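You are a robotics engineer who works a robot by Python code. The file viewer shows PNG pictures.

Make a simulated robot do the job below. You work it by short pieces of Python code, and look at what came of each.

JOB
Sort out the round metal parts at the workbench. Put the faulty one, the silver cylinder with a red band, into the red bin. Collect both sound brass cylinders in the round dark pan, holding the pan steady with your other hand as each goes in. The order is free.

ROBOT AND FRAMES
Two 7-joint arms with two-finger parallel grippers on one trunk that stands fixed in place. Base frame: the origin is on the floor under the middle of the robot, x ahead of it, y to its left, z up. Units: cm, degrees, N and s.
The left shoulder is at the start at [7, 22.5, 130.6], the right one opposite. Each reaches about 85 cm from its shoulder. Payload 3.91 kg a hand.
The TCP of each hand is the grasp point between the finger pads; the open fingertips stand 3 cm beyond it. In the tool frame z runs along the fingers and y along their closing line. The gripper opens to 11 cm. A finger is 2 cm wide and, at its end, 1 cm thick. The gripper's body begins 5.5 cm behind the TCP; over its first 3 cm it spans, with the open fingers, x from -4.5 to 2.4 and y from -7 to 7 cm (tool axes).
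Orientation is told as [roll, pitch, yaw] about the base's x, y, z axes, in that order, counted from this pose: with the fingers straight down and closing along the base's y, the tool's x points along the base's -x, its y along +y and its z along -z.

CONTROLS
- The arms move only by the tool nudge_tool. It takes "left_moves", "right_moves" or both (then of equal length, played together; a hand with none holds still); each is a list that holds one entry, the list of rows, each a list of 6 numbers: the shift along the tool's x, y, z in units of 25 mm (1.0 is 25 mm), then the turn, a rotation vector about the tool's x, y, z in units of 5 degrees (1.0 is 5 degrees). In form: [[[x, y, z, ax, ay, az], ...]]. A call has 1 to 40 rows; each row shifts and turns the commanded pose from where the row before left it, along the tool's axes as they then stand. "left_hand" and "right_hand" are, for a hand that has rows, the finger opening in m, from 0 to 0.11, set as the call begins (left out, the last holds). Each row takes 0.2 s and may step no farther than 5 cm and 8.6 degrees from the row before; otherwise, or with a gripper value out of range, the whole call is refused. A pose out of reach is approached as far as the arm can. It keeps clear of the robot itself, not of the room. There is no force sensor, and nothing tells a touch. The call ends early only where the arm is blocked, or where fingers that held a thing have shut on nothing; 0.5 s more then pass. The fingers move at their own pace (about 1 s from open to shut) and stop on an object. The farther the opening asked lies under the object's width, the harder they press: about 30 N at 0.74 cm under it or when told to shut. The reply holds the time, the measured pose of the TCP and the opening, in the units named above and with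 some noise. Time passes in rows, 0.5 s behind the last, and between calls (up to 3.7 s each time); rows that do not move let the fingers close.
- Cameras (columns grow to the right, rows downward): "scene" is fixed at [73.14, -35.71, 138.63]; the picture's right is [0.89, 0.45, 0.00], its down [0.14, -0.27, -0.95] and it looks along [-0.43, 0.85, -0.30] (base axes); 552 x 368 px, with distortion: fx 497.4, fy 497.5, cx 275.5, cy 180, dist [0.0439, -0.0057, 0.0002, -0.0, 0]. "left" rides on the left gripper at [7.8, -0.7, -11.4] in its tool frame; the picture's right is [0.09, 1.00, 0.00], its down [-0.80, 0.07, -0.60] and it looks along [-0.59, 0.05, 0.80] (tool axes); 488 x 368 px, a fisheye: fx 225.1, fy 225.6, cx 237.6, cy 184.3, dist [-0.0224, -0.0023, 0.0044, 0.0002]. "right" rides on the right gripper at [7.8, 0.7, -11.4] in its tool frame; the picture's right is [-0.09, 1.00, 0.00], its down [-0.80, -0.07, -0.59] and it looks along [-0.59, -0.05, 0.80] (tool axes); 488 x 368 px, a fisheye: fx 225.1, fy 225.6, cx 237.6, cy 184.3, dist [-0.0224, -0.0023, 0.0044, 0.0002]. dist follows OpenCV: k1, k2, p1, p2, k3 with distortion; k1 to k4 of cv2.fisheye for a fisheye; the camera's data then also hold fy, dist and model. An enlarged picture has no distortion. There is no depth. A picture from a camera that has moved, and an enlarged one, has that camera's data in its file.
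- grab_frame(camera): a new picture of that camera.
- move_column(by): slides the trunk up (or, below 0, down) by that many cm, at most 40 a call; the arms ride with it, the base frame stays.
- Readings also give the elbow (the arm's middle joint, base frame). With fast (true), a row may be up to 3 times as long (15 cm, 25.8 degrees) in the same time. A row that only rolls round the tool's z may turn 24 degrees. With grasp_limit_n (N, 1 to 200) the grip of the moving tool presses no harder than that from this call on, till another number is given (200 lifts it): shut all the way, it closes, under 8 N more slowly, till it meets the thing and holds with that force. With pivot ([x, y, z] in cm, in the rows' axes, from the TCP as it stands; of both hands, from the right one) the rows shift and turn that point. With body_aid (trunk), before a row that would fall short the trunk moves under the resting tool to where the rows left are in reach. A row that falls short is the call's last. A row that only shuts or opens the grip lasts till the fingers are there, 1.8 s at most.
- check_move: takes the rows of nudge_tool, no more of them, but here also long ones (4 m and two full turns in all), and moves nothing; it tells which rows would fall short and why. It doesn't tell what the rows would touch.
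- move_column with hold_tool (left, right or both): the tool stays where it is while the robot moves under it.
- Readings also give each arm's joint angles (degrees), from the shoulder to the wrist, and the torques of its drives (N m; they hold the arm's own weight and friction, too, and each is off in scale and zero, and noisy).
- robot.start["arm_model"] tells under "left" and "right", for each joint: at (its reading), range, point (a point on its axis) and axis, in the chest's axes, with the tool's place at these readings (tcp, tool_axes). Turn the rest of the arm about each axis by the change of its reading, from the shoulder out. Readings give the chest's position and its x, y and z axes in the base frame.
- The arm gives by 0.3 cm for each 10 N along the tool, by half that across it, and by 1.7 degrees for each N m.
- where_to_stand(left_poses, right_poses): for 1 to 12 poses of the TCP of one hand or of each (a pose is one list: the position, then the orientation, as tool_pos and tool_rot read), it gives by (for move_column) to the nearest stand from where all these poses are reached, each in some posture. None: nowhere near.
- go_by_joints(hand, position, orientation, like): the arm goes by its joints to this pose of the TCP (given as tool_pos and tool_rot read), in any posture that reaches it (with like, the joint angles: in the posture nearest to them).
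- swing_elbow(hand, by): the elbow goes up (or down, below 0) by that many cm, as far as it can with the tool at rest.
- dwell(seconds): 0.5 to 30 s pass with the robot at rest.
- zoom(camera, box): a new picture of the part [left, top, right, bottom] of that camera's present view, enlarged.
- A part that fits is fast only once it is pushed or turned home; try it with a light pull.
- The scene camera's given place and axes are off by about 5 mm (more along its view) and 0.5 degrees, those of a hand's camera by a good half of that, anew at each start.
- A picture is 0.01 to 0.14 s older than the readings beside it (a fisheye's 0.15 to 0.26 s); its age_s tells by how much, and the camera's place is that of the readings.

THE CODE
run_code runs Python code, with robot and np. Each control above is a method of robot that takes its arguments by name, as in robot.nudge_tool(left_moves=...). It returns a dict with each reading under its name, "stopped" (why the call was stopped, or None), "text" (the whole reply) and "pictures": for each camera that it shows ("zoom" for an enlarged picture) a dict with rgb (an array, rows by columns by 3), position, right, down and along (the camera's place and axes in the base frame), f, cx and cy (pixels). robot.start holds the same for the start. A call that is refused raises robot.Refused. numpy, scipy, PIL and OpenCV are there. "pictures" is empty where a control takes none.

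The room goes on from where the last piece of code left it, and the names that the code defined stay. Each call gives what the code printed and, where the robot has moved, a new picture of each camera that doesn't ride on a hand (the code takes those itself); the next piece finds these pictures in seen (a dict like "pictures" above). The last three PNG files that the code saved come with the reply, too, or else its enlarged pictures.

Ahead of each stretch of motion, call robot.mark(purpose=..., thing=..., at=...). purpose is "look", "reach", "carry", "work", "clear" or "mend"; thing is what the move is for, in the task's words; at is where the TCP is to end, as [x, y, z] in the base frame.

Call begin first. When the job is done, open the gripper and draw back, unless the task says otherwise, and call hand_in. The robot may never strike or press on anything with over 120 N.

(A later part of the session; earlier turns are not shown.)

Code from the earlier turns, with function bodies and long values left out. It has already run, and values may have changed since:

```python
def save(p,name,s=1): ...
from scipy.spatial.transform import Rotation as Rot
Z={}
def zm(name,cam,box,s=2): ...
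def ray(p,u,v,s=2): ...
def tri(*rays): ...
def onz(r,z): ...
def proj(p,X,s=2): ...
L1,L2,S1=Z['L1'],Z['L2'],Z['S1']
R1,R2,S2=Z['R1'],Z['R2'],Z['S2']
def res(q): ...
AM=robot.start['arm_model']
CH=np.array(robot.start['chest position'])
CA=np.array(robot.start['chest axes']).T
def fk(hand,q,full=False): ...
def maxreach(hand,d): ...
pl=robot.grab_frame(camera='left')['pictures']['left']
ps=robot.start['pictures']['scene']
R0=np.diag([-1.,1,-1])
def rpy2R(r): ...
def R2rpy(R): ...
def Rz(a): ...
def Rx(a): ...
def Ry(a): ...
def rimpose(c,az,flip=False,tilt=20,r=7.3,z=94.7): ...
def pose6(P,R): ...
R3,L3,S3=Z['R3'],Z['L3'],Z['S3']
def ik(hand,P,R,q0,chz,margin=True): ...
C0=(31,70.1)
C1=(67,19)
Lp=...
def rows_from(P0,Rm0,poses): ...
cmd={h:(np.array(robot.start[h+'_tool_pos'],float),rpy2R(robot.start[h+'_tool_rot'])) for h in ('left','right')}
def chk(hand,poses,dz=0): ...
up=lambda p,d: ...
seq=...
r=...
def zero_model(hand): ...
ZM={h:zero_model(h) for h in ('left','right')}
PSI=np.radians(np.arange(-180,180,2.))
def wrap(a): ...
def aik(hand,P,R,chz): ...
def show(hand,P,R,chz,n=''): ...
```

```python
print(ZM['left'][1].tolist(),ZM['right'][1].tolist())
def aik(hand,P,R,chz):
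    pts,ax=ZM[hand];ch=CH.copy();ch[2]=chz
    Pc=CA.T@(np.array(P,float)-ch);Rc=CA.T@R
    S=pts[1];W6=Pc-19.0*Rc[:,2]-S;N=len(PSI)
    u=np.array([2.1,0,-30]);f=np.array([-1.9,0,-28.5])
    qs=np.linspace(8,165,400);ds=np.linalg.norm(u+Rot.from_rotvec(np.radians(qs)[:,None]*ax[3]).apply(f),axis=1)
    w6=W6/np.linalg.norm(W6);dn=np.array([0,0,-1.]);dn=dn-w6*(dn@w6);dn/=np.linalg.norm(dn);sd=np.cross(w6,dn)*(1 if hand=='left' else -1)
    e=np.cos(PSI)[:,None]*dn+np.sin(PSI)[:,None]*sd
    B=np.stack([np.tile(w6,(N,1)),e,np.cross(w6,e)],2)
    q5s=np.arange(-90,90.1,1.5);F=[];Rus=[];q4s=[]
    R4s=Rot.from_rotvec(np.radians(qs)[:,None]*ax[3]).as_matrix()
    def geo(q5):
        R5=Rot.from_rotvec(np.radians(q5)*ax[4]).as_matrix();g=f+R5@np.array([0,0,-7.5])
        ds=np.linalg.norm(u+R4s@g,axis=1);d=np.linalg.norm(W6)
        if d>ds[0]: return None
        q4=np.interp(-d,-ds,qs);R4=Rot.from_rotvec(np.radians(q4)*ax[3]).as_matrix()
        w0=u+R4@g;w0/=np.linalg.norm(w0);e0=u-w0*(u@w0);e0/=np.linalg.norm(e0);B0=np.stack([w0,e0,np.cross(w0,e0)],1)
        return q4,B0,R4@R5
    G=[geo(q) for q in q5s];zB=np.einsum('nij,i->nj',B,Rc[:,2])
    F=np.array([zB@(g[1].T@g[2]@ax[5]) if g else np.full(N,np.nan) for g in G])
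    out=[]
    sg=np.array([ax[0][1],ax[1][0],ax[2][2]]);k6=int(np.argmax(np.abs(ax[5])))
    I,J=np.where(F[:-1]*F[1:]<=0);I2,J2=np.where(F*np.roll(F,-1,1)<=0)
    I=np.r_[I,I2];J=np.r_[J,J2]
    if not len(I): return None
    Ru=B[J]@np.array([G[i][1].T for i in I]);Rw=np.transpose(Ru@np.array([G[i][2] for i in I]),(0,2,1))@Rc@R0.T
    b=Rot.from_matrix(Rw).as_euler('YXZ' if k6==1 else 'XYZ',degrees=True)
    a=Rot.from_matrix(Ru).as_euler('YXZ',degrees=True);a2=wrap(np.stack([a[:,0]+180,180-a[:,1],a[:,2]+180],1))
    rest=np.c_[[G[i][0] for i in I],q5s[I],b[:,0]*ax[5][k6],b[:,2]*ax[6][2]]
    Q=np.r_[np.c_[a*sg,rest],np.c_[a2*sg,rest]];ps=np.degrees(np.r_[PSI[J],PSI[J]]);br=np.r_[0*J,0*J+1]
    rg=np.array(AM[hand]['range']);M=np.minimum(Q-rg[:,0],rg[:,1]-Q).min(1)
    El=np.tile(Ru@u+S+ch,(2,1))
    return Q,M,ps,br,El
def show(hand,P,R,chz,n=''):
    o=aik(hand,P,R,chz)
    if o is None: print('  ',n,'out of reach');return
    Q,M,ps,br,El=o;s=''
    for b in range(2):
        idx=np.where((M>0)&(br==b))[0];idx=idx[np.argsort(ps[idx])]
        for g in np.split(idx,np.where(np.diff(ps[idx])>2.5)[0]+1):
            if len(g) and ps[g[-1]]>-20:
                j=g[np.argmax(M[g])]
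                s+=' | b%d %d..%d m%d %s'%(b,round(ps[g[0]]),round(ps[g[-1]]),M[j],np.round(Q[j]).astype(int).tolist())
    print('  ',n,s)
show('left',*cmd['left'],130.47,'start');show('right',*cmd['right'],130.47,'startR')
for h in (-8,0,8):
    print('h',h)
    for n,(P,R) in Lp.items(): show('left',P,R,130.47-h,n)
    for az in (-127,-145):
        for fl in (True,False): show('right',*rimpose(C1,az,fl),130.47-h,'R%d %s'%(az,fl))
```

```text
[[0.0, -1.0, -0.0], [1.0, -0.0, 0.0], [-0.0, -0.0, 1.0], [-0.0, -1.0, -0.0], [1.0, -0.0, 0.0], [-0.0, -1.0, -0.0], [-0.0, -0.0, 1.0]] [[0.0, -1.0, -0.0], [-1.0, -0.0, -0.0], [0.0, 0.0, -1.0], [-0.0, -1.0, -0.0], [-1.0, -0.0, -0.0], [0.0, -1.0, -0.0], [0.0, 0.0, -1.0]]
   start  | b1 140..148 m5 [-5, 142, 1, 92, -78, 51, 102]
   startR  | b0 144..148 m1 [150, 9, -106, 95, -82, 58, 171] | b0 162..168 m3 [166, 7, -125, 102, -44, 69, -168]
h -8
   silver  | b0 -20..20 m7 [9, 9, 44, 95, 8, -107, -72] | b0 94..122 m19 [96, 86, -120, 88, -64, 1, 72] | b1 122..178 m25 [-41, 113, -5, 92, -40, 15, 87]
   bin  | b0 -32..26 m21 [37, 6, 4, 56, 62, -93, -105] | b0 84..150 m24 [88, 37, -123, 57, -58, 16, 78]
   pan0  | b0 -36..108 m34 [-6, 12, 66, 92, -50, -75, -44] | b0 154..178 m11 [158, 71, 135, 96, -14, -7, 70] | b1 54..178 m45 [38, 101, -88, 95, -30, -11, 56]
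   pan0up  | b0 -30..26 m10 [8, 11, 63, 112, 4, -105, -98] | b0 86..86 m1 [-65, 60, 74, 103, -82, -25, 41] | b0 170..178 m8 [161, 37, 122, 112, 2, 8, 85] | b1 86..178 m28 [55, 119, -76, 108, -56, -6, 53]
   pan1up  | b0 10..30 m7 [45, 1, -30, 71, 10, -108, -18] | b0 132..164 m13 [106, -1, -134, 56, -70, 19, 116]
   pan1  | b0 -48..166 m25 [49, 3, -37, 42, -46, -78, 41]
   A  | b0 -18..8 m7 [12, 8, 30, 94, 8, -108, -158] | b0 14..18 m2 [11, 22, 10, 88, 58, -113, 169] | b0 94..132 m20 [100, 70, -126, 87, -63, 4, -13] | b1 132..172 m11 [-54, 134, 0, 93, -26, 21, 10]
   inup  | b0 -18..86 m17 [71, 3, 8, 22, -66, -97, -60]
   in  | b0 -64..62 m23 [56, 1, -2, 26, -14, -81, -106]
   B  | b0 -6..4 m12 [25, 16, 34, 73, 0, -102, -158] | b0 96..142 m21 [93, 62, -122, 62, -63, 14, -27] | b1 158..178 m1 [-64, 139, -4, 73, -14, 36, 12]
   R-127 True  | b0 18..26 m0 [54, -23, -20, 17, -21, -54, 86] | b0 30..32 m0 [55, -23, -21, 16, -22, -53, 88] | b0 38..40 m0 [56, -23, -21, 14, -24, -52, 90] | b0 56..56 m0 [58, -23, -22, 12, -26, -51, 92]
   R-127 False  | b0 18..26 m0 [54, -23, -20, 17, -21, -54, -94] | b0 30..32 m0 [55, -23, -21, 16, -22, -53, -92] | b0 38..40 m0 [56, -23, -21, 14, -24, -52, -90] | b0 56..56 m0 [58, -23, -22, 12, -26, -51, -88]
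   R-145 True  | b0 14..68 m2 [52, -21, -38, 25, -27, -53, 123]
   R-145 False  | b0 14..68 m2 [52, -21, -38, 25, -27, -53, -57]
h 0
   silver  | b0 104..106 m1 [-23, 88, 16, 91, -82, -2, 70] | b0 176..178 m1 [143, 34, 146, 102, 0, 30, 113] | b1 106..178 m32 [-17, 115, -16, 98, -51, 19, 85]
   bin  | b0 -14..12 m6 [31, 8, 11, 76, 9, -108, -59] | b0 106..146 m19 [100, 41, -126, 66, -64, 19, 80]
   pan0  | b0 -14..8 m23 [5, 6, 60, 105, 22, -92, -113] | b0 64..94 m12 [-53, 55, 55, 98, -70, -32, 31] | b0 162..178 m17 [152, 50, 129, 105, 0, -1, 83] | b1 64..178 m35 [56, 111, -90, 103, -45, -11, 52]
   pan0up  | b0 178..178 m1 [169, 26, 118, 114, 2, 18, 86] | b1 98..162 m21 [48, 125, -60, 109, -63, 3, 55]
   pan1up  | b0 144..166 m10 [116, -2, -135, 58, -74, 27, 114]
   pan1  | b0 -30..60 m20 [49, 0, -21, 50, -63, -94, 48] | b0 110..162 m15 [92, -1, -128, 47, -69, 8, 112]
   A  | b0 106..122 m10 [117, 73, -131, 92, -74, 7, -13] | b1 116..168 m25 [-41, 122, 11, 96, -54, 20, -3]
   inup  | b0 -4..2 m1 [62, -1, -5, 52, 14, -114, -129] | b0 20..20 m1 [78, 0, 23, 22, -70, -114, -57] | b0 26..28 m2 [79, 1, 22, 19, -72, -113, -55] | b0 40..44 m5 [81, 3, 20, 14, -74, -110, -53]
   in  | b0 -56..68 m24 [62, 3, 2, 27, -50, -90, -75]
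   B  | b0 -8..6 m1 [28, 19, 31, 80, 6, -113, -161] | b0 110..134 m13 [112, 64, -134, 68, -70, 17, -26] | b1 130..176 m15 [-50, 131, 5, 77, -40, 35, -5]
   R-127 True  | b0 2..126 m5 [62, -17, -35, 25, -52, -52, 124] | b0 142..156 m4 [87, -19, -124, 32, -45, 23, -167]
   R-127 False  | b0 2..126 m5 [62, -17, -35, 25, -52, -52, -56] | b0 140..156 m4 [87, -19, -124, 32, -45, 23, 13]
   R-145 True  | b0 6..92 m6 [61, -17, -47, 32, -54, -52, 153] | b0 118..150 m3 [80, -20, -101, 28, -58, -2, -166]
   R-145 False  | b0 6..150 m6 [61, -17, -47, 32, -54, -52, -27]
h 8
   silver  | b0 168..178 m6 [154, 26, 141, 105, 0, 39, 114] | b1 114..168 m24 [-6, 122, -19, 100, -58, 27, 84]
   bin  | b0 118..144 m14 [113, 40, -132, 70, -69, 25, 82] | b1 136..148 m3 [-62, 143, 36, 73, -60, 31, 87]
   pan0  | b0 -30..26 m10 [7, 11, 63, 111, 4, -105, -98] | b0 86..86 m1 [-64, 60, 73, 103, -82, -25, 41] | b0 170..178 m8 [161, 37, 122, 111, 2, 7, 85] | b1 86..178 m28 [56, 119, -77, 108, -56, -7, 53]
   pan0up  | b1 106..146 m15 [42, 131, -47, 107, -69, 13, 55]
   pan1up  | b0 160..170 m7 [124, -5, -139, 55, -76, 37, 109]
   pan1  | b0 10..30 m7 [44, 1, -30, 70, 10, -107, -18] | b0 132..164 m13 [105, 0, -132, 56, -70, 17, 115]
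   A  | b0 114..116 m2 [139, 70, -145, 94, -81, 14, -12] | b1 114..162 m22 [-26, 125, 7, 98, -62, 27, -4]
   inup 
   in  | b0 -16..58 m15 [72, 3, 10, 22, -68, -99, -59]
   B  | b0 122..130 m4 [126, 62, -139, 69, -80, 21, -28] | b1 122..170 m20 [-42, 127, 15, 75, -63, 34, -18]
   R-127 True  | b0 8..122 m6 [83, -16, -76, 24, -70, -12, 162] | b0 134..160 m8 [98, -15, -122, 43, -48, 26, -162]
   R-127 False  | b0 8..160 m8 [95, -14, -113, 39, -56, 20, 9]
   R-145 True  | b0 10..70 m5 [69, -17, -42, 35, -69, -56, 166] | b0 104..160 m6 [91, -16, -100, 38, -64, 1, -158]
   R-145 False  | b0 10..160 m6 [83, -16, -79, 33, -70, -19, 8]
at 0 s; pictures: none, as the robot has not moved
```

```python
def U(az): return np.array([np.cos(np.radians(az)),np.sin(np.radians(az)),0.])
EZ=np.array([0,0,1.])
def lean(lam,al):
    a=np.radians(al);z=-(np.sin(a)*U(lam)+np.cos(a)*EZ);x=-np.cos(a)*U(lam)+np.sin(a)*EZ
    return np.stack([x,np.cross(z,x),z],1)
def rimb(c,az,flip,beta,**k):
    P,R=rimpose(c,az,flip,**k);return P,R@Ry(beta)
def low(hand,P,R,h):
    o=aik(hand,P,R,130.47-h)
    if o is None: return 'out'
    Q,M,ps,br,El=o;idx=np.where((br==0)&(ps>-30)&(ps<100))[0]
    if not len(idx): return 'none'
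    j=idx[np.argmax(M[idx])];return 'm%d psi%d %s'%(M[j],ps[j],np.round(Q[j]).astype(int).tolist())
for al in (20,30):
  for lam in (-150,-170):
    print('silver',al,lam,low('left',[37.1,53.8,100.5],lean(lam,al),0),'| up',low('left',[35,52,112],lean(lam,al),0))
  for lam in (143,160): print('bin',al,lam,low('left',[59,35,97.5],lean(lam,al),-13),'| up',low('left',[59,35,113],lean(lam,al),-13))
for n,c,az,z in (('pan0',C0,-120,94.3),('pan0up',C0,-120,104),('mid',(45,50),-130,110),('mid2',(56,35),-135,110),('pan1up',C1,-135,110),('pan1up',C1,-145,110)):
    print(n,az,low('left',*rimpose(c,az,True,z=z),-13))
for h in (0,3,6):
  print('h',h)
  for al in (30,40):
    print(' al',al,'A',low('left',[44,46.2,100],lean(180,al),h),'Aup',low('left',[46,43,112],lean(175,al),h))
    print('       B',low('left',[48.5,53.6,100],lean(180,al),h),'mid',low('left',[57,33,112],lean(155,al),h))
    print('       inup',low('left',[66,19,112],lean(125,al),h),'in',low('left',[66,19,96.5],lean(125,al),h))
  for az,be in ((-60,45),(-70,35),(-70,45),(-80,30)):
    P,R=rimb(C1,az,False,be);print('  R',az,be,np.round(R[:,2],2),np.round(R[:,0],2),low('right',P,R,h),'|',low('right',*rimb(C1,az,True,-be),h))
```

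```text
silver 20 -150 m11 psi-8 [10, 1, 50, 115, 6, -103, 153] | up m-7 psi86 [-74, 72, 91, 118, -90, -9, -52]
silver 20 -170 m10 psi88 [-55, 68, 57, 106, -74, -14, -86] | up m-4 psi84 [-71, 70, 90, 115, -88, -4, -76]
bin 20 143 m31 psi98 [56, 49, -74, 59, -52, -3, -124] | up m16 psi98 [77, 59, -81, 76, -68, 1, -111]
bin 20 160 m34 psi98 [56, 50, -76, 65, -50, -9, -104] | up m18 psi98 [78, 60, -82, 81, -66, -6, -91]
silver 30 -150 m21 psi-8 [8, -1, 44, 118, 44, -94, 121] | up m1 psi-12 [16, 2, 52, 130, 3, -114, 153]
silver 30 -170 m16 psi76 [-48, 55, 55, 111, -68, -20, -97] | up m3 psi78 [-63, 60, 84, 121, -81, -8, -81]
bin 30 143 m43 psi98 [51, 54, -73, 66, -40, 3, -124] | up m30 psi98 [74, 66, -81, 83, -54, 5, -111]
bin 30 160 m49 psi98 [51, 57, -76, 73, -34, -7, -105] | up m33 psi98 [74, 67, -83, 90, -51, -6, -92]
pan0 -120 m40 psi29 [-15, 17, 55, 84, -44, -62, -37]
pan0up -120 m29 psi0 [4, 6, 72, 99, -40, -86, -62]
mid -130 m16 psi10 [-6, 7, 24, 119, 9, -98, -71]
mid2 -135 m13 psi16 [8, 15, -5, 108, 6, -101, -46]
pan1up -135 m16 psi18 [34, 4, -28, 77, 10, -98, -32]
pan1up -145 m18 psi16 [30, 5, -26, 82, 12, -97, -45]
h 0
 al 30 A m24 psi86 [-41, 71, 38, 112, -58, -18, -90] Aup m12 psi88 [-53, 83, 65, 116, -72, -6, -77]
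       B m31 psi98 [-34, 83, 26, 93, -51, -5, -94] mid m21 psi98 [102, 70, -96, 99, -63, 2, -85]
       inup m15 psi98 [92, 39, -85, 67, -69, 12, -115] in m28 psi98 [75, 37, -84, 61, -56, 8, -123]
 al 40 A m28 psi72 [-37, 55, 39, 115, -54, -23, -105] Aup m18 psi80 [-44, 72, 58, 121, -66, -12, -84]
       B m34 psi82 [-31, 68, 31, 96, -50, -11, -106] mid m34 psi98 [105, 78, -104, 105, -50, 1, -86]
       inup m28 psi98 [92, 47, -89, 75, -56, 17, -111] in m42 psi98 [73, 43, -87, 67, -42, 13, -120]
  R -60 45 [ 0.49  0.56 -0.66] [0.73 0.14 0.66] m17 psi98 [71, -5, -94, 32, -26, 4, -77] | m17 psi98 [71, -5, -94, 32, -26, 4, 103]
  R -70 35 [ 0.44  0.46 -0.77] [0.84 0.1  0.54] m14 psi96 [71, -9, -82, 27, -39, -5, -79] | m14 psi96 [71, -9, -82, 27, -39, -5, 101]
  R -70 45 [ 0.58  0.47 -0.66] [0.75 0.01 0.66] m22 psi84 [67, 0, -86, 44, -26, -14, -76] | m22 psi84 [67, 0, -86, 44, -26, -14, 104]
  R -80 30 [ 0.44  0.38 -0.81] [ 0.88 -0.02  0.47] m14 psi86 [69, -8, -75, 31, -44, -17, -74] | m14 psi86 [69, -8, -75, 31, -44, -17, 106]
h 3
 al 30 A m21 psi86 [-44, 72, 45, 113, -63, -16, -86] Aup m6 psi86 [-48, 85, 66, 115, -78, -4, -75]
       B m27 psi94 [-35, 82, 33, 94, -57, -6, -94] mid m18 psi98 [108, 70, -99, 98, -66, 5, -84]
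       inup m12 psi98 [96, 38, -84, 66, -72, 14, -114] in m25 psi98 [79, 38, -84, 63, -58, 8, -121]
 al 40 A m25 psi74 [-40, 58, 44, 117, -57, -21, -99] Aup m15 psi80 [-47, 75, 65, 121, -69, -9, -81]
       B m31 psi82 [-34, 69, 37, 98, -52, -11, -103] mid m31 psi98 [114, 77, -109, 105, -52, 3, -84]
       inup m27 psi98 [95, 47, -89, 75, -57, 18, -109] in m39 psi98 [77, 44, -87, 70, -45, 14, -118]
  R -60 45 [ 0.49  0.56 -0.66] [0.73 0.14 0.66] m20 psi96 [74, -2, -92, 38, -28, 1, -75] | m20 psi96 [74, -2, -92, 38, -28, 1, 105]
  R -70 35 [ 0.44  0.46 -0.77] [0.84 0.1  0.54] m17 psi98 [76, -6, -87, 35, -40, -4, -70] | m17 psi98 [76, -6, -87, 35, -40, -4, 110]
  R -70 45 [ 0.58  0.47 -0.66] [0.75 0.01 0.66] m24 psi86 [71, 2, -86, 49, -28, -15, -72] | m24 psi86 [71, 2, -86, 49, -28, -15, 108]
  R -80 30 [ 0.44  0.38 -0.81] [ 0.88 -0.02  0.47] m17 psi98 [77, -6, -87, 37, -45, -10, -59] | m17 psi98 [77, -6, -87, 37, -45, -10, 121]
h 6
 al 30 A m16 psi86 [-48, 74, 53, 115, -68, -13, -83] Aup m1 psi84 [-41, 87, 65, 114, -82, -1, -74]
       B m22 psi92 [-39, 83, 42, 95, -62, -5, -92] mid m15 psi98 [114, 68, -101, 97, -69, 8, -83]
       inup m7 psi98 [99, 37, -83, 63, -76, 14, -115] in m24 psi98 [82, 39, -85, 65, -60, 9, -118]
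 al 40 A m22 psi76 [-43, 62, 51, 119, -62, -18, -93] Aup m10 psi80 [-50, 78, 73, 120, -74, -6, -78]
       B m28 psi82 [-38, 71, 44, 100, -56, -10, -100] mid m28 psi98 [122, 76, -113, 105, -56, 6, -83]
       inup m24 psi98 [99, 46, -89, 74, -60, 20, -109] in m37 psi98 [80, 46, -88, 72, -46, 14, -116]
  R -60 45 [ 0.49  0.56 -0.66] [0.73 0.14 0.66] m22 psi98 [78, 0, -93, 43, -30, 0, -71] | m22 psi98 [78, 0, -93, 43, -30, 0, 109]
  R -70 35 [ 0.44  0.46 -0.77] [0.84 0.1  0.54] m19 psi96 [78, -4, -85, 39, -44, -6, -69] | m19 psi96 [78, -4, -85, 39, -44, -6, 111]
  R -70 45 [ 0.58  0.47 -0.66] [0.75 0.01 0.66] m26 psi88 [74, 3, -87, 53, -32, -16, -68] | m26 psi88 [74, 3, -87, 53, -32, -16, 112]
  R -80 30 [ 0.44  0.38 -0.81] [ 0.88 -0.02  0.47] m18 psi92 [77, -5, -80, 40, -50, -14, -62] | m18 psi92 [77, -5, -80, 40, -50, -14, 118]
at 0 s; pictures: none, as the robot has not moved
```

```python
def back(p,d): return (np.array(p[0],float)-d*p[1][:,2],p[1])
pr_=rimb(C1,-70,True,-45)
print('R',chk('right',[back(pr_,8),pr_])['text'])
for lam,al in ((170,30),(143,30),(120,30),(143,20),(100,35)):
    sv=(np.array([37.1,53.8,100.5]),lean(lam,al));bn=(np.array([59,35,97.5]),lean(143,20))
    A=(np.array([44,46.2,100]),lean(150,35));In=(np.array([66,19,96.5]),lean(125,35))
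    seq=[back(sv,8),sv,up(sv,12),up(bn,15),bn,up(bn,13),rimpose(C0,-120,True,z=104),rimpose(C0,-120,True),rimpose(C0,-120,True,z=97),rimpose(C1,-135,True,z=97),rimpose(C1,-135,True),up(In,15),up(A,10),A,up(A,12),up(In,15),In]
    print(lam,al,chk('left',seq)['text'])
for lam,al in ((170,30),(143,30),(120,30),(143,20)):
    for h in (0,-13):
        show('left',[37.1,53.8,100.5],lean(lam,al),130.47-h,'sv %d %d h%d'%(lam,al,h))
        show('left',[37.1,53.8,112],lean(lam,al),130.47-h,'   up')
for lam,al in ((150,35),(125,35),(125,40)):
    for n,P in (('A',[44,46.2,100]),('Aup',[44,46.2,112]),('B',[48.5,53.6,100]),('mid',[56,33,112]),('inup',[66,19,112]),('in',[66,19,96.5])):
        show('left',P,lean(lam,al),130.47,'%s %d %d'%(n,lam,al))
```

```text
R right hand would fall short: row 1 (row 1: joint 5, 7 at its end (1 is at the shoulder); short by 38.5 cm and 45.0 degrees; another posture of the arm reaches the last pose; with body_aid the robot looks for a place from which the rows are in reach)
170 30 left hand would fall short: row 1, 2, 3, 4, 5, 6, 7, 12, 13, 14, 15, 16, 17 (row 1: joint 5, 7 at its end (1 is at the shoulder); short by 12.2 cm and 88.0 degrees; another posture of the arm reaches the last pose; with body_aid the robot looks for a place from which the rows are in reach)
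143 30 left hand would fall short: row 1, 2, 3, 4, 5, 6, 7, 12, 13, 14, 15, 16, 17 (row 1: joint 5, 7 at its end (1 is at the shoulder); short by 9.1 cm and 55.0 degrees; another posture of the arm reaches the last pose; with body_aid the robot looks for a place from which the rows are in reach)
120 30 left hand would fall short: row 1, 2, 3, 4, 5, 6, 7, 12, 13, 14, 15, 16, 17 (row 1: joint 5, 7 at its end (1 is at the shoulder); short by 4.5 cm and 23.0 degrees; another posture of the arm reaches the last pose; with body_aid the robot looks for a place from which the rows are in reach)
143 20 left hand would fall short: row 1, 2, 3, 4, 5, 6, 7, 12, 13, 14, 15, 16, 17 (row 1: joint 5, 7 at its end (1 is at the shoulder); short by 9.6 cm and 61.0 degrees; another posture of the arm reaches the last pose; with body_aid the robot looks for a place from which the rows are in reach)
100 35 left hand would fall short: row 4, 5, 6, 7, 12, 13, 14, 15, 16, 17 (row 4: joint 5, 7 at its end (1 is at the shoulder); short by 28.6 cm and 45.0 degrees; another posture of the arm reaches the last pose; with body_aid the robot looks for a place from which the rows are in reach)
   sv 170 30 h0  | b0 -50..-12 m4 [30, -5, 71, 110, 3, -111, 97] | b0 62..90 m15 [-51, 58, 57, 105, -68, -6, -117] | b0 160..178 m20 [150, 40, 127, 109, 34, 10, -63] | b1 62..178 m34 [66, 113, -88, 109, -39, 9, -101]
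      up  | b0 78..80 m3 [-60, 65, 81, 108, -81, 2, -106] | b0 172..178 m5 [164, 26, 119, 114, 36, 23, -56] | b1 78..160 m28 [69, 118, -70, 112, -56, 15, -97]
   sv 170 30 h-13  | b0 28..110 m28 [-36, 49, 34, 91, -56, -13, -135] | b0 144..156 m9 [160, 76, 138, 97, 4, 7, -88] | b1 50..80 m6 [155, 140, -140, 89, -68, -22, -143] | b1 108..178 m47 [48, 98, -96, 96, -14, 6, -100]
      up  | b0 -54..-10 m6 [29, -5, 72, 109, 6, -108, 94] | b0 60..92 m16 [-49, 57, 54, 104, -66, -7, -119] | b0 158..178 m18 [147, 42, 129, 108, 34, 9, -63] | b1 60..178 m35 [69, 112, -93, 107, -38, 8, -102]
   sv 143 30 h0  | b0 76..94 m11 [-55, 68, 57, 93, -72, 12, -142] | b0 156..178 m18 [146, 44, 128, 98, 42, 28, -81] | b1 76..178 m39 [61, 108, -83, 98, -44, 26, -128]
      up  | b0 168..178 m10 [160, 31, 119, 103, 46, 38, -72] | b1 88..172 m30 [48, 116, -58, 102, -52, 35, -123]
   sv 143 30 h-13  | b0 -52..-14 m10 [29, 0, 78, 87, 6, -104, 64] | b0 58..118 m24 [-41, 71, 21, 82, -51, 15, -147] | b0 140..142 m5 [164, 82, 142, 87, -8, 27, -117] | b1 58..66 m2 [165, 134, -144, 73, -81, -15, -168] | b1 120..178 m50 [0, 96, -50, 87, -14, 26, -121]
      up  | b0 76..96 m13 [-52, 68, 53, 92, -70, 11, -144] | b0 154..178 m17 [143, 46, 130, 97, 40, 27, -82] | b1 76..178 m40 [64, 106, -88, 97, -44, 25, -129]
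   sv 120 30 h0  | b0 94..102 m6 [-59, 80, 54, 81, -76, 25, -166] | b0 150..178 m14 [140, 46, 132, 88, 46, 42, -93] | b1 94..178 m35 [3, 112, -44, 91, -26, 46, -137]
      up  | b0 162..178 m16 [154, 36, 122, 92, 56, 51, -83] | b1 104..178 m28 [20, 118, -40, 93, -50, 51, -144]
   sv 120 30 h-13  | b0 -38..-16 m3 [27, 7, 72, 78, 4, -112, 49] | b0 110..132 m18 [76, 88, -116, 75, -36, 37, -153] | b1 136..172 m14 [-52, 101, -4, 78, -12, 41, -136]
      up  | b0 94..106 m6 [-59, 80, 51, 81, -72, 26, -165] | b0 148..178 m12 [137, 48, 134, 87, 45, 41, -95] | b1 94..178 m35 [-2, 111, -42, 90, -22, 45, -136]
   sv 143 20 h0  | b0 84..96 m8 [-58, 74, 58, 94, -75, 6, -137] | b0 154..178 m14 [147, 39, 132, 101, 27, 29, -82] | b1 84..178 m39 [30, 108, -56, 99, -45, 23, -122]
      up  | b0 168..178 m9 [161, 27, 124, 105, 32, 41, -76] | b1 96..164 m28 [29, 118, -42, 102, -56, 33, -120]
   sv 143 20 h-13  | b0 -42..-4 m13 [21, 1, 64, 89, 16, -102, 65] | b0 64..120 m29 [-36, 76, 15, 84, -54, 7, -142] | b1 122..178 m48 [-13, 96, -31, 88, -28, 19, -123]
      up  | b0 84..98 m10 [-54, 74, 53, 93, -74, 5, -138] | b0 152..178 m13 [145, 41, 134, 100, 27, 27, -83] | b1 84..178 m40 [30, 106, -58, 98, -44, 22, -123]
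   A 150 35  | b0 58..98 m24 [-40, 70, 38, 102, -60, 3, -124] | b0 142..178 m7 [138, 36, 140, 104, 42, 12, -69] | b1 58..178 m39 [84, 101, -101, 104, -42, 12, -114]
   Aup 150 35  | b0 72..86 m11 [-55, 76, 69, 106, -72, 11, -114] | b0 162..178 m13 [156, 25, 131, 110, 44, 24, -61] | b1 72..162 m34 [52, 108, -55, 110, -50, 22, -104]
   B 150 35  | b0 62..108 m36 [-25, 86, 13, 82, -48, 20, -124] | b0 172..178 m3 [129, 42, 144, 82, 46, 22, -60] | b1 108..178 m50 [-9, 97, -16, 85, -33, 26, -114]
   mid 150 35  | b0 -44..-16 m2 [37, -13, 35, 107, 3, -113, 118] | b0 66..112 m30 [118, 75, -116, 103, -52, 7, -89] | b1 102..154 m31 [-34, 115, 25, 105, -36, 14, -80]
   inup 150 35  | b0 -32..-10 m14 [45, -8, 1, 82, 64, -100, 92] | b0 56..138 m35 [108, 44, -111, 85, -48, 5, -75] | b1 120..136 m6 [-60, 141, 49, 88, -34, 12, -65]
   in 150 35  | b0 -36..-14 m11 [28, -12, 21, 79, -28, -77, 160] | b0 -2..138 m46 [81, 43, -100, 78, -38, -5, -88]
   A 125 35  | b0 78..106 m25 [-40, 84, 30, 90, -58, 25, -144] | b0 168..178 m4 [132, 39, 142, 92, 50, 31, -81] | b1 104..178 m44 [-4, 103, -26, 95, -30, 35, -128]
   Aup 125 35  | b0 88..92 m4 [-47, 85, 59, 92, -80, 26, -142] | b0 152..178 m15 [149, 30, 132, 97, 56, 40, -72] | b1 88..170 m36 [16, 110, -28, 99, -46, 42, -127]
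   B 125 35  | b0 92..124 m22 [99, 79, -119, 66, -54, 41, -149] | b1 124..178 m22 [-43, 114, -5, 73, -4, 52, -113]
   mid 125 35  | b0 76..118 m28 [113, 71, -113, 92, -56, 26, -116] | b1 106..156 m27 [-39, 119, 26, 95, -33, 34, -103]
   inup 125 35  | b0 -48..-18 m7 [49, -14, 19, 78, 30, -107, 91] | b0 68..136 m36 [105, 43, -109, 75, -48, 24, -102] | b1 124..136 m4 [-61, 142, 46, 78, -28, 32, -88]
   in 125 35  | b0 -158..-12 m13 [42, -9, 38, 60, -60, -84, 158] | b0 10..138 m43 [82, 40, -101, 66, -40, 16, -113]
   A 125 40  | b0 76..106 m25 [-40, 83, 29, 89, -58, 29, -146] | b0 166..178 m4 [129, 42, 142, 89, 57, 30, -79] | b1 104..178 m44 [1, 102, -32, 94, -26, 39, -128]
   Aup 125 40  | b0 84..92 m7 [-53, 83, 63, 92, -76, 30, -143] | b0 152..178 m16 [147, 32, 131, 95, 63, 39, -70] | b1 84..176 m39 [27, 107, -38, 98, -45, 44, -128]
   B 125 40  | b0 96..124 m24 [100, 80, -122, 65, -50, 47, -148] | b1 124..172 m20 [-45, 109, -1, 71, -4, 54, -115]
   mid 125 40  | b0 70..114 m31 [109, 74, -110, 92, -52, 27, -116] | b1 104..158 m29 [-36, 117, 20, 96, -26, 35, -101]
   inup 125 40  | b0 60..134 m39 [102, 47, -106, 77, -45, 23, -103] | b1 122..140 m6 [-59, 141, 39, 81, -16, 31, -83]
   in 125 40  | b0 -158..-14 m13 [42, -9, 43, 60, -64, -82, 158] | b0 12..138 m48 [78, 43, -97, 68, -36, 16, -115]
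at 0 s; pictures: scene
```

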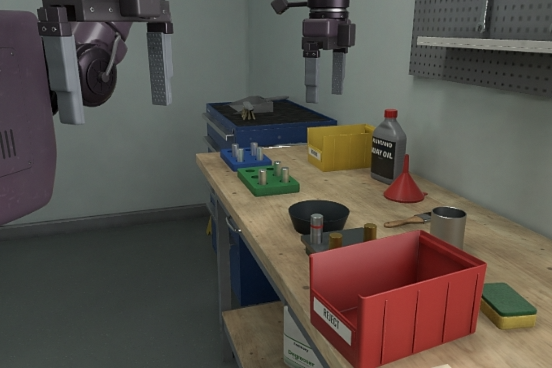

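```python
def split(R):
    # R = lean * Rz(yaw) * R0
    b=-R[:,2];ax=np.cross(EZ,b);s=np.linalg.norm(ax)
    lv=ax/s*np.arctan2(s,b[2]) if s>1e-9 else np.zeros(3)
    M=Rot.from_rotvec(lv).as_matrix().T@R@R0.T
    return lv,np.degrees(np.arctan2(M[1,0],M[0,0]))
def join(lv,yaw): return Rot.from_rotvec(lv).as_matrix()@Rz(yaw)@R0
def under(lam,al): return lean(lam,al)@Rz(180)
C1=(35.5,41.2)
for az in (-135,-150,-165):
  for be in (45,55,65):
    p=rimb(C1,az,False,be,z=94.5)
    print(az,be,np.round(split(p[1])[1]),np.round(p[0]-19*p[1][:,2],1),robot.where_to_stand(right_poses=[pose6(*p)])['text'],[low('right',*p,h) for h in (5,10,15)])
for h in (5,10):
    print('h',h)
    for n,p in (('sv',([37.1,53.8,100],under(143,12))),('bin',([56.5,35.5,97],under(143,12))),('binup',([56.5,35.5,112],under(143,12))),('pan0 130',rimpose(C0,130)),('pan0 160',rimpose(C0,160)),('pan0 180',rimpose(C0,180)),('pan1',rimpose(C1,120)),('A',([44,46.2,100],under(120,20))),('B',([48.5,53.6,100],under(120,20))),('in',([35,42,96.5],under(120,20)))):
        show('left',*p,130.47-h,n)
```

```text
-135 45 127.0 [ 17.6  42.3 107.1] by: None ['out', 'out', 'out']
-135 55 125.0 [ 16.7  44.4 104.7] by: None ['out', 'out', 'out']
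-135 65 122.0 [ 16.2  46.3 102. ] by: None ['out', 'out', 'out']
-150 45 112.0 [ 18.5  46.9 107.1] by: None ['out', 'out', 'out']
-150 55 110.0 [ 18.2  49.2 104.7] by: None ['out', 'out', 'out']
-150 65 107.0 [ 18.2  51.1 102. ] by: None ['out', 'out', 'out']
-165 45 97.0 [ 20.5  51.1 107.1] by: None ['out', 'out', 'out']
-165 55 95.0 [ 20.8  53.4 104.7] by: None ['out', 'out', 'out']
-165 65 92.0 [ 21.3  55.2 102. ] by: None ['out', 'out', 'out']
h 5
   sv  | b0 156..178 m13 [153, 32, 134, 104, 16, 34, 98] | b1 98..174 m31 [11, 115, -35, 101, -51, 26, 63]
   bin  | b0 -22..2 m3 [30, 2, 21, 89, 8, -112, -63] | b0 92..134 m23 [109, 55, -124, 83, -60, 15, 83] | b1 126..154 m11 [-55, 136, 26, 87, -39, 26, 96]
   binup  | b0 112..132 m13 [133, 49, -134, 82, -70, 29, 83] | b1 112..150 m15 [-46, 132, 43, 82, -69, 31, 84]
   pan0 130  | b0 -76..8 m15 [52, 60, 57, 17, 69, -88, -100] | b0 12..20 m7 [30, 63, 90, 17, -69, -107, 24] | b0 30..42 m9 [29, 66, 89, 12, -70, -105, 26] | b0 104..120 m15 [42, 82, -113, 17, 69, 91, -154] | b0 160..166 m17 [153, 74, 130, 49, 15, 67, 155] | b1 158..168 m43 [-22, 104, -39, 48, -24, 66, 123]
   pan0 160  | b0 -28..-14 m1 [24, 32, 80, 74, 9, -113, -19] | b0 98..100 m2 [-64, 71, 68, 56, -81, 11, 109] | b0 174..178 m6 [157, 63, 109, 71, 38, 42, -166] | b1 98..162 m37 [50, 109, -85, 69, -46, 39, 134] | b1 174..178 m6 [-23, 117, -71, 71, 38, 42, -166]
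   pan0 180  | b0 -34..-8 m4 [22, 23, 81, 88, 9, -111, 0] | b0 80..90 m4 [-60, 59, 72, 75, -80, -3, 135] | b0 174..178 m6 [164, 56, 106, 87, 28, 30, -155] | b1 80..144 m24 [84, 118, -99, 81, -58, 16, 147] | b1 162..178 m16 [-16, 124, -74, 87, 28, 30, -155]
   pan1  | b0 90..94 m3 [-61, 68, 61, 106, -81, 7, 117] | b0 158..178 m13 [156, 40, 131, 114, 16, 30, 158] | b1 90..178 m33 [48, 111, -72, 111, -51, 22, 127]
   A  | b0 94..104 m9 [116, 87, -117, 92, -75, 17, 37] | b0 172..178 m3 [144, 28, 143, 99, 30, 38, 93] | b1 102..170 m34 [-14, 111, -6, 97, -50, 32, 49]
   B  | b0 106..124 m13 [120, 72, -134, 67, -70, 32, 26] | b0 176..178 m1 [132, 36, 145, 75, 40, 48, 102] | b1 118..178 m28 [-38, 119, 4, 75, -40, 46, 47]
   in  | b0 88..94 m6 [-59, 74, 58, 113, -78, 7, 40] | b0 154..178 m9 [150, 29, 137, 119, 24, 26, 80] | b1 88..170 m27 [45, 106, -62, 116, -56, 17, 47]
h 10
   sv  | b0 164..178 m11 [159, 26, 131, 106, 18, 40, 100] | b1 102..166 m28 [15, 119, -33, 102, -56, 30, 63]
   bin  | b0 98..132 m19 [117, 54, -126, 84, -64, 18, 83] | b1 118..154 m14 [-51, 133, 32, 87, -50, 27, 92]
   binup  | b0 118..134 m9 [139, 45, -138, 79, -74, 36, 82] | b1 118..148 m11 [-39, 136, 39, 80, -70, 38, 83]
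   pan0 130  | b0 140..166 m13 [135, 77, 133, 31, 68, 70, -158] | b1 132..178 m40 [-17, 107, -38, 46, -44, 68, 109]
   pan0 160  | b0 174..178 m7 [163, 57, 104, 74, 40, 46, -163] | b1 104..162 m33 [45, 114, -76, 71, -51, 40, 134] | b1 172..178 m9 [-17, 123, -76, 74, 40, 46, -163]
   pan0 180  | b0 176..178 m2 [167, 49, 103, 89, 30, 34, -153] | b1 88..142 m22 [75, 120, -87, 84, -62, 20, 150] | b1 160..178 m16 [-10, 131, -77, 90, 27, 35, -155]
   pan1  | b0 166..178 m10 [160, 31, 127, 116, 20, 35, 161] | b1 94..172 m30 [40, 117, -60, 114, -52, 28, 130]
   A  | b0 100..100 m3 [146, 85, -141, 92, -81, 20, 38] | b0 166..178 m7 [150, 25, 140, 101, 33, 43, 96] | b1 100..164 m31 [-7, 115, -8, 98, -52, 36, 51]
   B  | b0 112..122 m7 [130, 71, -137, 66, -76, 33, 25] | b0 172..178 m5 [138, 33, 141, 76, 45, 52, 106] | b1 112..178 m28 [-33, 118, 10, 73, -56, 46, 39]
   in  | b0 164..178 m12 [158, 23, 134, 121, 26, 32, 82] | b1 92..162 m25 [41, 111, -51, 119, -58, 23, 50]
at 0 s; pictures: scene
```

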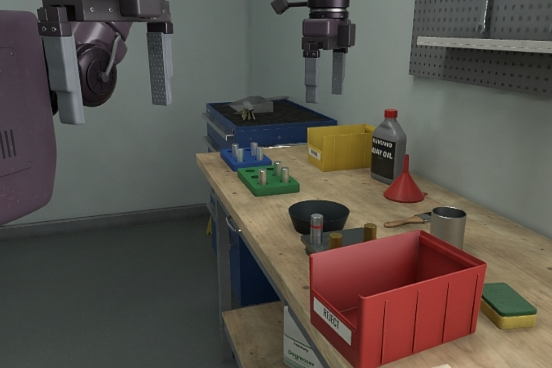

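```python
for az in (-120,-135,-150,-165):
  for be in (35,45,55,65):
    p=rimb(C1,az,False,-be,z=94.5)
    print(az,be,np.round(split(p[1])[1]),np.round(p[0]-19*p[1][:,2],1),robot.where_to_stand(right_poses=[pose6(*p)])['text'],[low('right',*p,h) for h in (5,10,15)])
```

```text
-120 35 156.0 [ 38.6  24.8 109.1] by: None ['m-5 psi98 [76, -29, -95, 48, -56, 19, 13]', 'm-4 psi98 [82, -28, -91, 53, -58, 20, 17]', 'm-3 psi98 [87, -27, -86, 55, -62, 21, 20]']
-120 45 158.0 [ 41.2  24.2 107.1] by: None ['m-8 psi98 [72, -32, -91, 36, -60, 27, 2]', 'm-4 psi98 [79, -28, -91, 47, -57, 30, 12]', 'm-3 psi98 [85, -27, -87, 50, -60, 31, 15]']
-120 55 160.0 [ 43.5  23.9 104.7] by: None ['m-15 psi96 [71, -39, -157, 19, 58, 60, 104]', 'm-23 psi18 [53, -46, 18, 14, -74, -75, -55]', 'm-24 psi20 [59, -48, 24, 14, -82, -78, -43]']
-120 65 163.0 [ 45.4  23.9 102. ] by: None ['m-12 psi98 [69, -35, -137, 22, 30, 71, 74]', 'm-12 psi96 [74, -36, -142, 23, 51, 68, 97]', 'm-13 psi98 [80, -36, -142, 24, 63, 65, 111]']
-135 35 141.0 [ 34.3  24.6 109.1] by: None ['m-1 psi90 [74, -24, -95, 62, -48, 3, 31]', 'm0 psi96 [83, -24, -94, 67, -48, 7, 39]', 'm0 psi98 [89, -23, -90, 69, -51, 9, 43]']
-135 45 143.0 [ 36.6  23.3 107.1] by: None ['m1 psi90 [73, -21, -97, 61, -40, 14, 29]', 'm2 psi94 [80, -20, -95, 66, -40, 16, 37]', 'm3 psi98 [87, -19, -93, 70, -40, 19, 43]']
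-135 55 145.0 [ 38.7  22.4 104.7] by: -20.0 ['m2 psi92 [72, -20, -101, 58, -32, 26, 30]', 'm4 psi92 [77, -18, -97, 64, -34, 25, 34]', 'm5 psi98 [86, -17, -97, 69, -30, 28, 44]']
-135 65 148.0 [ 40.6  21.9 102. ] by: -30.0 ['m2 psi94 [71, -21, -106, 53, -21, 40, 33]', 'm4 psi92 [75, -18, -100, 60, -26, 37, 35]', 'm6 psi96 [82, -16, -100, 66, -21, 37, 45]']
-150 35 126.0 [ 30.   25.5 109.1] by: None ['m-1 psi70 [61, -25, -85, 66, -51, -21, 34]', 'm-2 psi82 [73, -25, -87, 70, -52, -14, 46]', 'm-2 psi98 [89, -25, -90, 73, -50, -4, 60]']
-150 45 128.0 [ 31.9  23.6 107.1] by: None ['m3 psi72 [62, -20, -88, 68, -42, -10, 32]', 'm3 psi84 [74, -20, -91, 74, -40, -5, 46]', 'm3 psi92 [84, -20, -91, 77, -40, -1, 55]']
-150 55 130.0 [ 33.7  22.2 104.7] by: -20.0 ['m6 psi74 [62, -16, -92, 68, -33, 2, 31]', 'm7 psi80 [70, -16, -92, 74, -33, 3, 40]', 'm7 psi86 [78, -15, -91, 78, -33, 5, 49]']
-150 65 133.0 [ 35.4  21.3 102. ] by: -20.0 ['m8 psi74 [60, -15, -95, 65, -26, 14, 29]', 'm9 psi76 [65, -13, -92, 72, -27, 12, 35]', 'm10 psi82 [73, -13, -92, 77, -26, 12, 44]']
-165 35 111.0 [ 26.1  27.4 109.1] by: None ['m-4 psi48 [46, -28, -77, 66, -46, -45, 29]', 'm-6 psi74 [67, -30, -84, 68, -54, -32, 55]', 'm-7 psi94 [86, -31, -88, 71, -54, -18, 72]']
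-165 45 113.0 [ 27.5  25.1 107.1] by: None ['m1 psi59 [53, -22, -86, 71, -38, -29, 35]', 'm0 psi66 [61, -23, -84, 75, -44, -29, 45]', 'm0 psi86 [79, -24, -88, 78, -44, -19, 64]']
-165 55 115.0 [ 28.9  23.3 104.7] by: None ['m6 psi59 [52, -17, -88, 73, -28, -19, 31]', 'm5 psi68 [61, -17, -88, 78, -32, -19, 42]', 'm5 psi76 [70, -18, -87, 81, -34, -17, 53]']
-165 65 118.0 [ 30.3  22.  102. ] by: -20.0 ['m9 psi58 [49, -14, -89, 72, -21, -7, 26]', 'm9 psi62 [55, -13, -88, 78, -24, -10, 34]', 'm9 psi74 [67, -14, -91, 83, -22, -10, 47]']
at 0 s; pictures: scene
```

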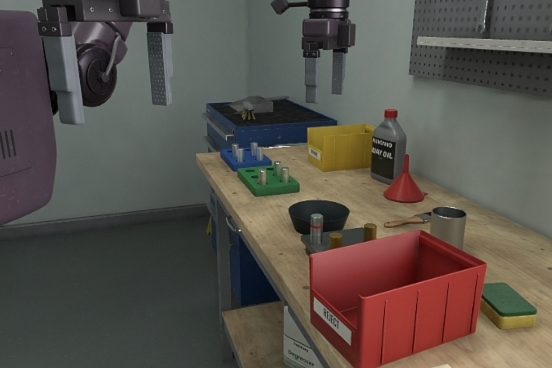

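```python
def way(p0,y0,p1,y1,n=6):
    l0,a0=split(p0[1]);l1,a1=split(p1[1])
    a0=y0+wrap(a0-y0);a1=y1+wrap(a1-y1)
    return [(np.array(p0[0])*(1-t)+np.array(p1[0])*t,join(l0*(1-t)+l1*t,a0*(1-t)+a1*t)) for t in np.arange(1,n+1)/n]
for h in (12,16,20,25):
  for az,be in ((-140,50),(-145,55),(-150,60)):
    for fl,yw in ((True,-50),(False,130)):
        p=up(rimb(C1,az,fl,be if fl else -be,z=94.5),h)
        pre=up(back(p,6),3)
        seq=way(cmd['right'],0,pre,yw)+[p]+[(p[0]+[0,k,0],p[1]) for k in (1,2,3,4)]
        print(h,az,be,fl,chk('right',seq)['text'][:170])
```

```text
12 -140 50 True right hand would fall short: row 1, 2, 3, 4, 5, 6, 7, 8, 9, 10, 11 (row 1: joint 5, 7 at its end (1 is at the shoulder); short by 5.5 cm and 10.0 degrees; no clear postur
12 -140 50 False right hand would fall short: row 7, 9, 10, 11 (row 7: the arm would meet the robot's body; short by 0.6 cm and 0.0 degrees; no clear posture reaches the last pose from he
12 -145 55 True right hand would fall short: row 1, 2, 3, 4, 5, 6, 7, 8, 9, 10, 11 (row 1: joint 5, 7 at its end (1 is at the shoulder); short by 5.7 cm and 11.0 degrees; no clear postur
12 -145 55 False right hand would fall short: row 9, 10, 11 (row 9: the arm would meet the robot's body; short by 1.0 cm and 0.0 degrees; no clear posture reaches the last pose from here;
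12 -150 60 True right hand would fall short: row 1, 2, 3, 4, 5, 6, 7, 8, 9, 10, 11 (row 1: joint 5, 7 at its end (1 is at the shoulder); short by 5.8 cm and 12.0 degrees; no clear postur
12 -150 60 False right hand would fall short: row 10, 11 (row 10: the arm would meet the robot's body; short by 1.1 cm and 0.0 degrees; no clear posture reaches the last pose from here; i
16 -140 50 True right hand would fall short: row 1, 2, 3, 4, 5, 6, 7, 8, 9, 10, 11 (row 1: joint 5, 7 at its end (1 is at the shoulder); short by 5.2 cm and 10.0 degrees; no clear postur
16 -140 50 False right hand would fall short: row 7, 10, 11 (row 7: the arm would meet the robot's body; short by 0.9 cm and 0.0 degrees; no clear posture reaches the last pose from here;
16 -145 55 True right hand would fall short: row 1, 2, 3, 4, 5, 6, 7, 8, 9, 10, 11 (row 1: joint 5, 7 at its end (1 is at the shoulder); short by 5.3 cm and 11.0 degrees; no clear postur
16 -145 55 False right hand would fall short: row 9, 10, 11 (row 9: the arm would meet the robot's body; short by 1.0 cm and 0.0 degrees; no clear posture reaches the last pose from here;
16 -150 60 True right hand would fall short: row 1, 2, 3, 4, 5, 6, 7, 8, 9, 10, 11 (row 1: joint 5, 7 at its end (1 is at the shoulder); short by 5.5 cm and 12.0 degrees; no clear postur
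16 -150 60 False right hand would fall short: row 10, 11 (row 10: the arm would meet the robot's body; short by 1.1 cm and 0.0 degrees; no clear posture reaches the last pose from here; i
20 -140 50 True right hand would fall short: row 1, 2, 3, 4, 5, 6, 7, 8, 9, 10, 11 (row 1: joint 5, 7 at its end (1 is at the shoulder); short by 4.8 cm and 10.0 degrees; no clear postur
20 -140 50 False right hand would fall short: row 8, 10, 11 (row 8: the arm would meet the robot's body; short by 1.0 cm and 0.0 degrees; no clear posture reaches the last pose from here;
20 -145 55 True right hand would fall short: row 1, 2, 3, 4, 5, 6, 7, 8, 9, 10, 11 (row 1: joint 5, 7 at its end (1 is at the shoulder); short by 5.0 cm and 11.0 degrees; no clear postur
20 -145 55 False right hand would fall short: row 9, 10, 11 (row 9: the arm would meet the robot's body; short by 1.0 cm and 0.0 degrees; no clear posture reaches the last pose from here;
20 -150 60 True right hand would fall short: row 1, 2, 3, 4, 5, 6, 7, 8, 9, 10, 11 (row 1: joint 5, 7 at its end (1 is at the shoulder); short by 5.2 cm and 12.0 degrees; no clear postur
20 -150 60 False right hand would fall short: row 10, 11 (row 10: the arm would meet the robot's body; short by 1.1 cm and 0.0 degrees; no clear posture reaches the last pose from here; i
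25 -140 50 True right hand would fall short: row 1, 2, 3, 4, 5, 6, 7, 8, 9, 10, 11 (row 1: joint 5, 7 at its end (1 is at the shoulder); short by 4.6 cm and 10.0 degrees; no clear postur
25 -140 50 False right hand would fall short: row 8, 10, 11 (row 8: the arm would meet the robot's body; short by 0.5 cm and 0.0 degrees; no clear posture reaches the last pose from here;
25 -145 55 True right hand would fall short: row 1, 2, 3, 4, 5, 6, 7, 8, 9, 10, 11 (row 1: joint 5, 7 at its end (1 is at the shoulder); short by 4.7 cm and 10.0 degrees; no clear postur
25 -145 55 False right hand would fall short: row 9, 10, 11 (row 9: the arm would meet the robot's body; short by 0.5 cm and 0.0 degrees; no clear posture reaches the last pose from here;
25 -150 60 True right hand would fall short: row 1, 2, 3, 4, 5, 6, 7, 8, 9, 10, 11 (row 1: joint 5, 7 at its end (1 is at the shoulder); short by 4.9 cm and 12.0 degrees; no clear postur
25 -150 60 False right hand would fall short: row 10, 11 (row 10: the arm would meet the robot's body; short by 0.8 cm and 0.0 degrees; no clear posture reaches the last pose from here; i
at 0 s; pictures: scene
```

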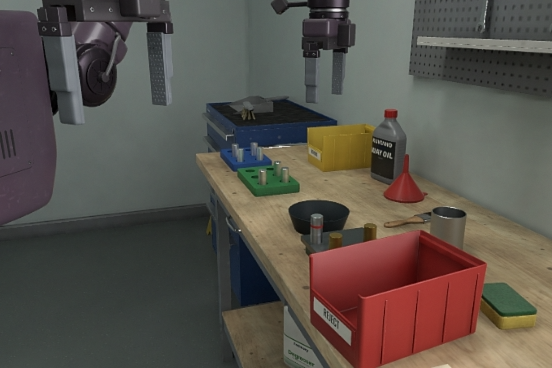

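```python
C1=(35.6,40.4)
sv=(np.array([37.1,53.8,100.3]),under(143,12));bn=(np.array([56.5,34,97]),under(143,12))
A=(np.array([44,46.2,100]),under(123,20));B=(np.array([48.5,53.6,100]),under(123,20));In=(np.array([35,41.5,96.5]),under(123,20))
for az in (125,135,145):
  p0=rimpose(C0,az,z=94.2);p1=rimpose(C1,az,z=94.2);pm=rimpose((24,55),az,z=96)
  seq=[up(sv,8),sv,up(sv,12),up(bn,15),bn,up(bn,13),up(p0,10),p0,up(p0,2),pm,up(p1,2),p1,up(p1,8),up(A,7),A,up(A,3),up(In,6),In,up(In,9),up(B,6),B,up(B,4),up(In,7),In,up(In,8),up(p1,8),p1,pm,p0,up(p0,15)]
  for h in (16,20): print(az,h,chk('left',seq,h)['text'])
r=robot.grab_frame(camera='left');print(r['text'],r.keys())
print(tri(ray(L1,122,441),ray(S2,47,391)),tri(ray(L1,122,441),ray(S1,8,649)),tri(ray(L1,265,459),ray(S1,250,603)))
print('bin floor',tri(ray(L3,877,447),ray(R2,520,525)), 'top',tri(ray(S2,545,141),ray(pl,490,355)),tri(ray(S2,65,250),ray(L3,566,54)))
print('green',[onz(ray(ps,*a,s=1),90.2) for a in [(251,195),(299,191)]])
```

```text
125 16 every row is in reach
125 20 every row is in reach
135 16 every row is in reach
135 20 every row is in reach
145 16 every row is in reach
145 20 every row is in reach
taken dict_keys(['stopped', 'text', 'taken', 'pictures'])
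(array([39.93, 42.09, 90.21]), [0.03, 0.03]) (array([37.15, 41.64, 96.95]), [2.13, 2.13]) (array([38.49, 46.82, 95.9 ]), [0.88, 0.88])
bin floor (array([ 57.24,  42.04, 101.09]), [3.65, 3.65]) top (array([ 58.61,  49.77, 102.74]), [0.16, 0.16]) (array([ 44.86,  31.8 , 102.65]), [0.04, 0.04])
green [array([ 4.36, 83.28, 90.2 ]), array([15.37, 92.93, 90.2 ])]
at 0 s; pictures: scene
```

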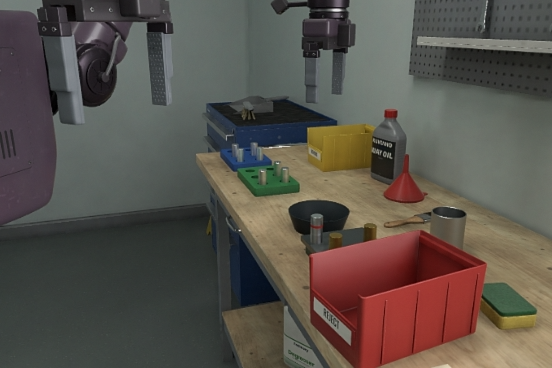

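```python
from scipy.ndimage import gaussian_filter1d
def plan(start,wps,v=18,w=32,blend=2.0,acc=0.5,n=None):
    # smooth path through waypoints; v cm/s, w deg/s
    l,y=split(start[1]);X=[np.r_[start[0],np.degrees(l),y]]
    for p in wps:
        l,y=split(p[1]);y=X[-1][6]+wrap(y-X[-1][6]);X.append(np.r_[p[0],np.degrees(l),y])
    X=np.array(X)
    def cost(D): return np.maximum(np.linalg.norm(D[:,:3],axis=1),np.linalg.norm(D[:,3:],axis=1)*v/w)
    s=np.r_[0,np.cumsum(cost(np.diff(X,axis=0))+1e-6)];ss=np.linspace(0,s[-1],801)
    D=np.stack([np.interp(ss,s,X[:,k]) for k in range(7)],1)
    if len(wps)>1 and blend>0:
        E=np.r_[2*D[0]-D[:0:-1],D,2*D[-1]-D[-2::-1]]
        D=gaussian_filter1d(E,min(blend/(ss[1]-ss[0]),190),axis=0)[800:1601]
    s2=np.r_[0,np.cumsum(cost(np.diff(D,axis=0))+1e-9)]
    T=s2[-1]/v+acc
    if n is None: n=max(2,int(np.ceil(T/0.2)))
    t=(np.arange(n)+0.5)*0.2;sp=np.minimum(1,np.minimum(t,n*0.2-t)/acc);u=np.cumsum(sp)/sp.sum()*s2[-1]
    Y=np.stack([np.interp(u,s2,D[:,k]) for k in range(7)],1);Y[-1]=X[-1]
    return [(y[:3],join(np.radians(y[3:6]),y[6])) for y in Y]
last=None
def rep(r,hands=('left','right')):
    print('t',r.get('time_s'),'stopped',r['stopped'],'chest',r.get('chest position'))
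    for h in hands:
        print(h,r[h+'_tool_pos'],r[h+'_tool_rot'],'w',r[h+'_grip_width'],'cmd',np.round(pose6(*cmd[h]),2).tolist())
        print('    q',r[h+'_joint angles'],'tq',r[h+'_joint torques'])
def go(L=None,R=None,lw=None,rw=None,check=True,**kw):
    global last
    a={};n=max(len(L or []),len(R or []));PP={}
    for h,ps_,w in (('left',L,lw),('right',R,rw)):
        if ps_:
            ps_=list(ps_)+[ps_[-1]]*(n-len(ps_));PP[h]=ps_
            a[h+'_moves']=[rows_from(*cmd[h],ps_)]
    if check:
        c=robot.check_move(**a)
        if 'every row' not in c['text']: raise RuntimeError(c['text'])
    if lw is not None:a['left_hand']=lw/100
    if rw is not None:a['right_hand']=rw/100
    r=robot.nudge_tool(**a,**kw);last=r
    for h in PP: cmd[h]=(np.array(PP[h][-1][0],float),PP[h][-1][1])
    print('rows',n);rep(r,tuple(PP))
    if r['stopped']: print(r['text']);raise RuntimeError('stopped')
    return r
def meas(r,h): return (np.array(r[h+'_tool_pos'],float),rpy2R(r[h+'_tool_rot']))
def gf(name,cam,s=2):
    p=robot.grab_frame(camera=cam)['pictures'][cam];Z[name]=p;save(p,name+'.png',s);return p
sv=(np.array([37.07,53.84,100.3]),under(143,12))
pre=back(sv,7)
robot.mark(purpose='reach',thing='silver cylinder with a red band',at=[37.1,53.8,100.3])
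r=robot.move_column(by=-17)
print(r['text'])
for h in cmd: cmd[h]=(cmd[h][0]-[0,0,17],cmd[h][1])
rep(r)
if np.linalg.norm(meas(r,'left')[0]-cmd['left'][0])<0.6:
    r=go(L=plan(cmd['left'],[pre]),lw=5.5)
    print(r['text'],r['pictures'].keys())
gf('a','left')
```

```text
time_s: 2.6
left_tool_pos: [40.82, 46.93, 111.41]
left_tool_rot: [-0.1, 0.1, 0.0]
left_grip_width: 10.98
left_joint angles: [-4.7, 141.6, 1.3, 92.8, -80.0, 51.0, 100.5]
left_joint torques: [11.13, 11.0, 6.32, -6.26, 0.31, -0.27, 0.12]
left_elbow: [10.8, 41.16, 136.8]
right_tool_pos: [37.58, 0.68, 115.7]
right_tool_rot: [-0.1, 0.0, 0.0]
right_grip_width: 11.02
right_joint angles: [148.8, 10.2, -103.9, 95.4, -83.8, 57.0, 171.1]
right_joint torques: [10.73, 4.24, 3.61, -5.59, 0.15, -0.14, 0.13]
right_elbow: [22.82, -26.02, 139.02]
trunk travel left (down, up): [-63.1, 30.9]
chest position: [0.2, 0.33, 113.67]
chest axes: [[1.0, 0.0, -0.0029], [0.0, 1.0, -0.0017], [0.0029, 0.0017, 1.0]]
t 2.6 stopped None chest [0.2, 0.33, 113.67]
left [40.82, 46.93, 111.41] [-0.1, 0.1, 0.0] w 10.98 cmd [40.96, 46.81, 111.35, -0.1, 0.1, 0.0]
    q [-4.7, 141.6, 1.3, 92.8, -80.0, 51.0, 100.5] tq [11.13, 11.0, 6.32, -6.26, 0.31, -0.27, 0.12]
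right [37.58, 0.68, 115.7] [-0.1, 0.0, 0.0] w 11.02 cmd [37.47, 0.76, 115.68, -0.1, 0.0, 0.0]
    q [148.8, 10.2, -103.9, 95.4, -83.8, 57.0, 171.1] tq [10.73, 4.24, 3.61, -5.59, 0.15, -0.14, 0.13]
rows 9
t 5.5 stopped None chest [0.16, 0.38, 113.69]
left [35.74, 54.55, 107.36] [-0.2, -12.1, -36.9] w 5.45 cmd [35.91, 54.72, 107.15, 0.0, -12.0, -37.0]
    q [15.3, 134.4, -24.4, 96.7, -66.9, 49.2, 57.3] tq [7.11, 14.22, 7.35, -6.14, 0.44, 0.05, 0.04]
time_s: 5.5
left_tool_pos: [35.74, 54.55, 107.36]
left_tool_rot: [-0.2, -12.1, -36.9]
left_grip_width: 5.45
left_joint angles: [15.3, 134.4, -24.4, 96.7, -66.9, 49.2, 57.3]
left_joint torques: [7.11, 14.22, 7.35, -6.14, 0.44, 0.05, 0.04]
left_elbow: [3.4, 44.53, 133.64]
right_tool_pos: [37.58, 0.67, 115.66]
right_tool_rot: [-0.1, 0.0, 0.0]
right_grip_width: 11.02
right_joint angles: [148.7, 10.3, -104.0, 95.5, -83.7, 56.9, 171.1]
right_joint torques: [11.44, 3.3, 3.81, -5.75, 0.04, -0.08, 0.06]
right_elbow: [22.74, -25.77, 138.94]
left joints allow a turn about the tool's z of: [240.0, -120.0]
trunk travel left (down, up): [-63.1, 30.9]
chest position: [0.16, 0.38, 113.69]
chest axes: [[1.0, 0.0, -0.0026], [0.0, 1.0, -0.0021], [0.0026, 0.0021, 1.0]] dict_keys([])
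at 5 s; pictures: scene, a.png
```

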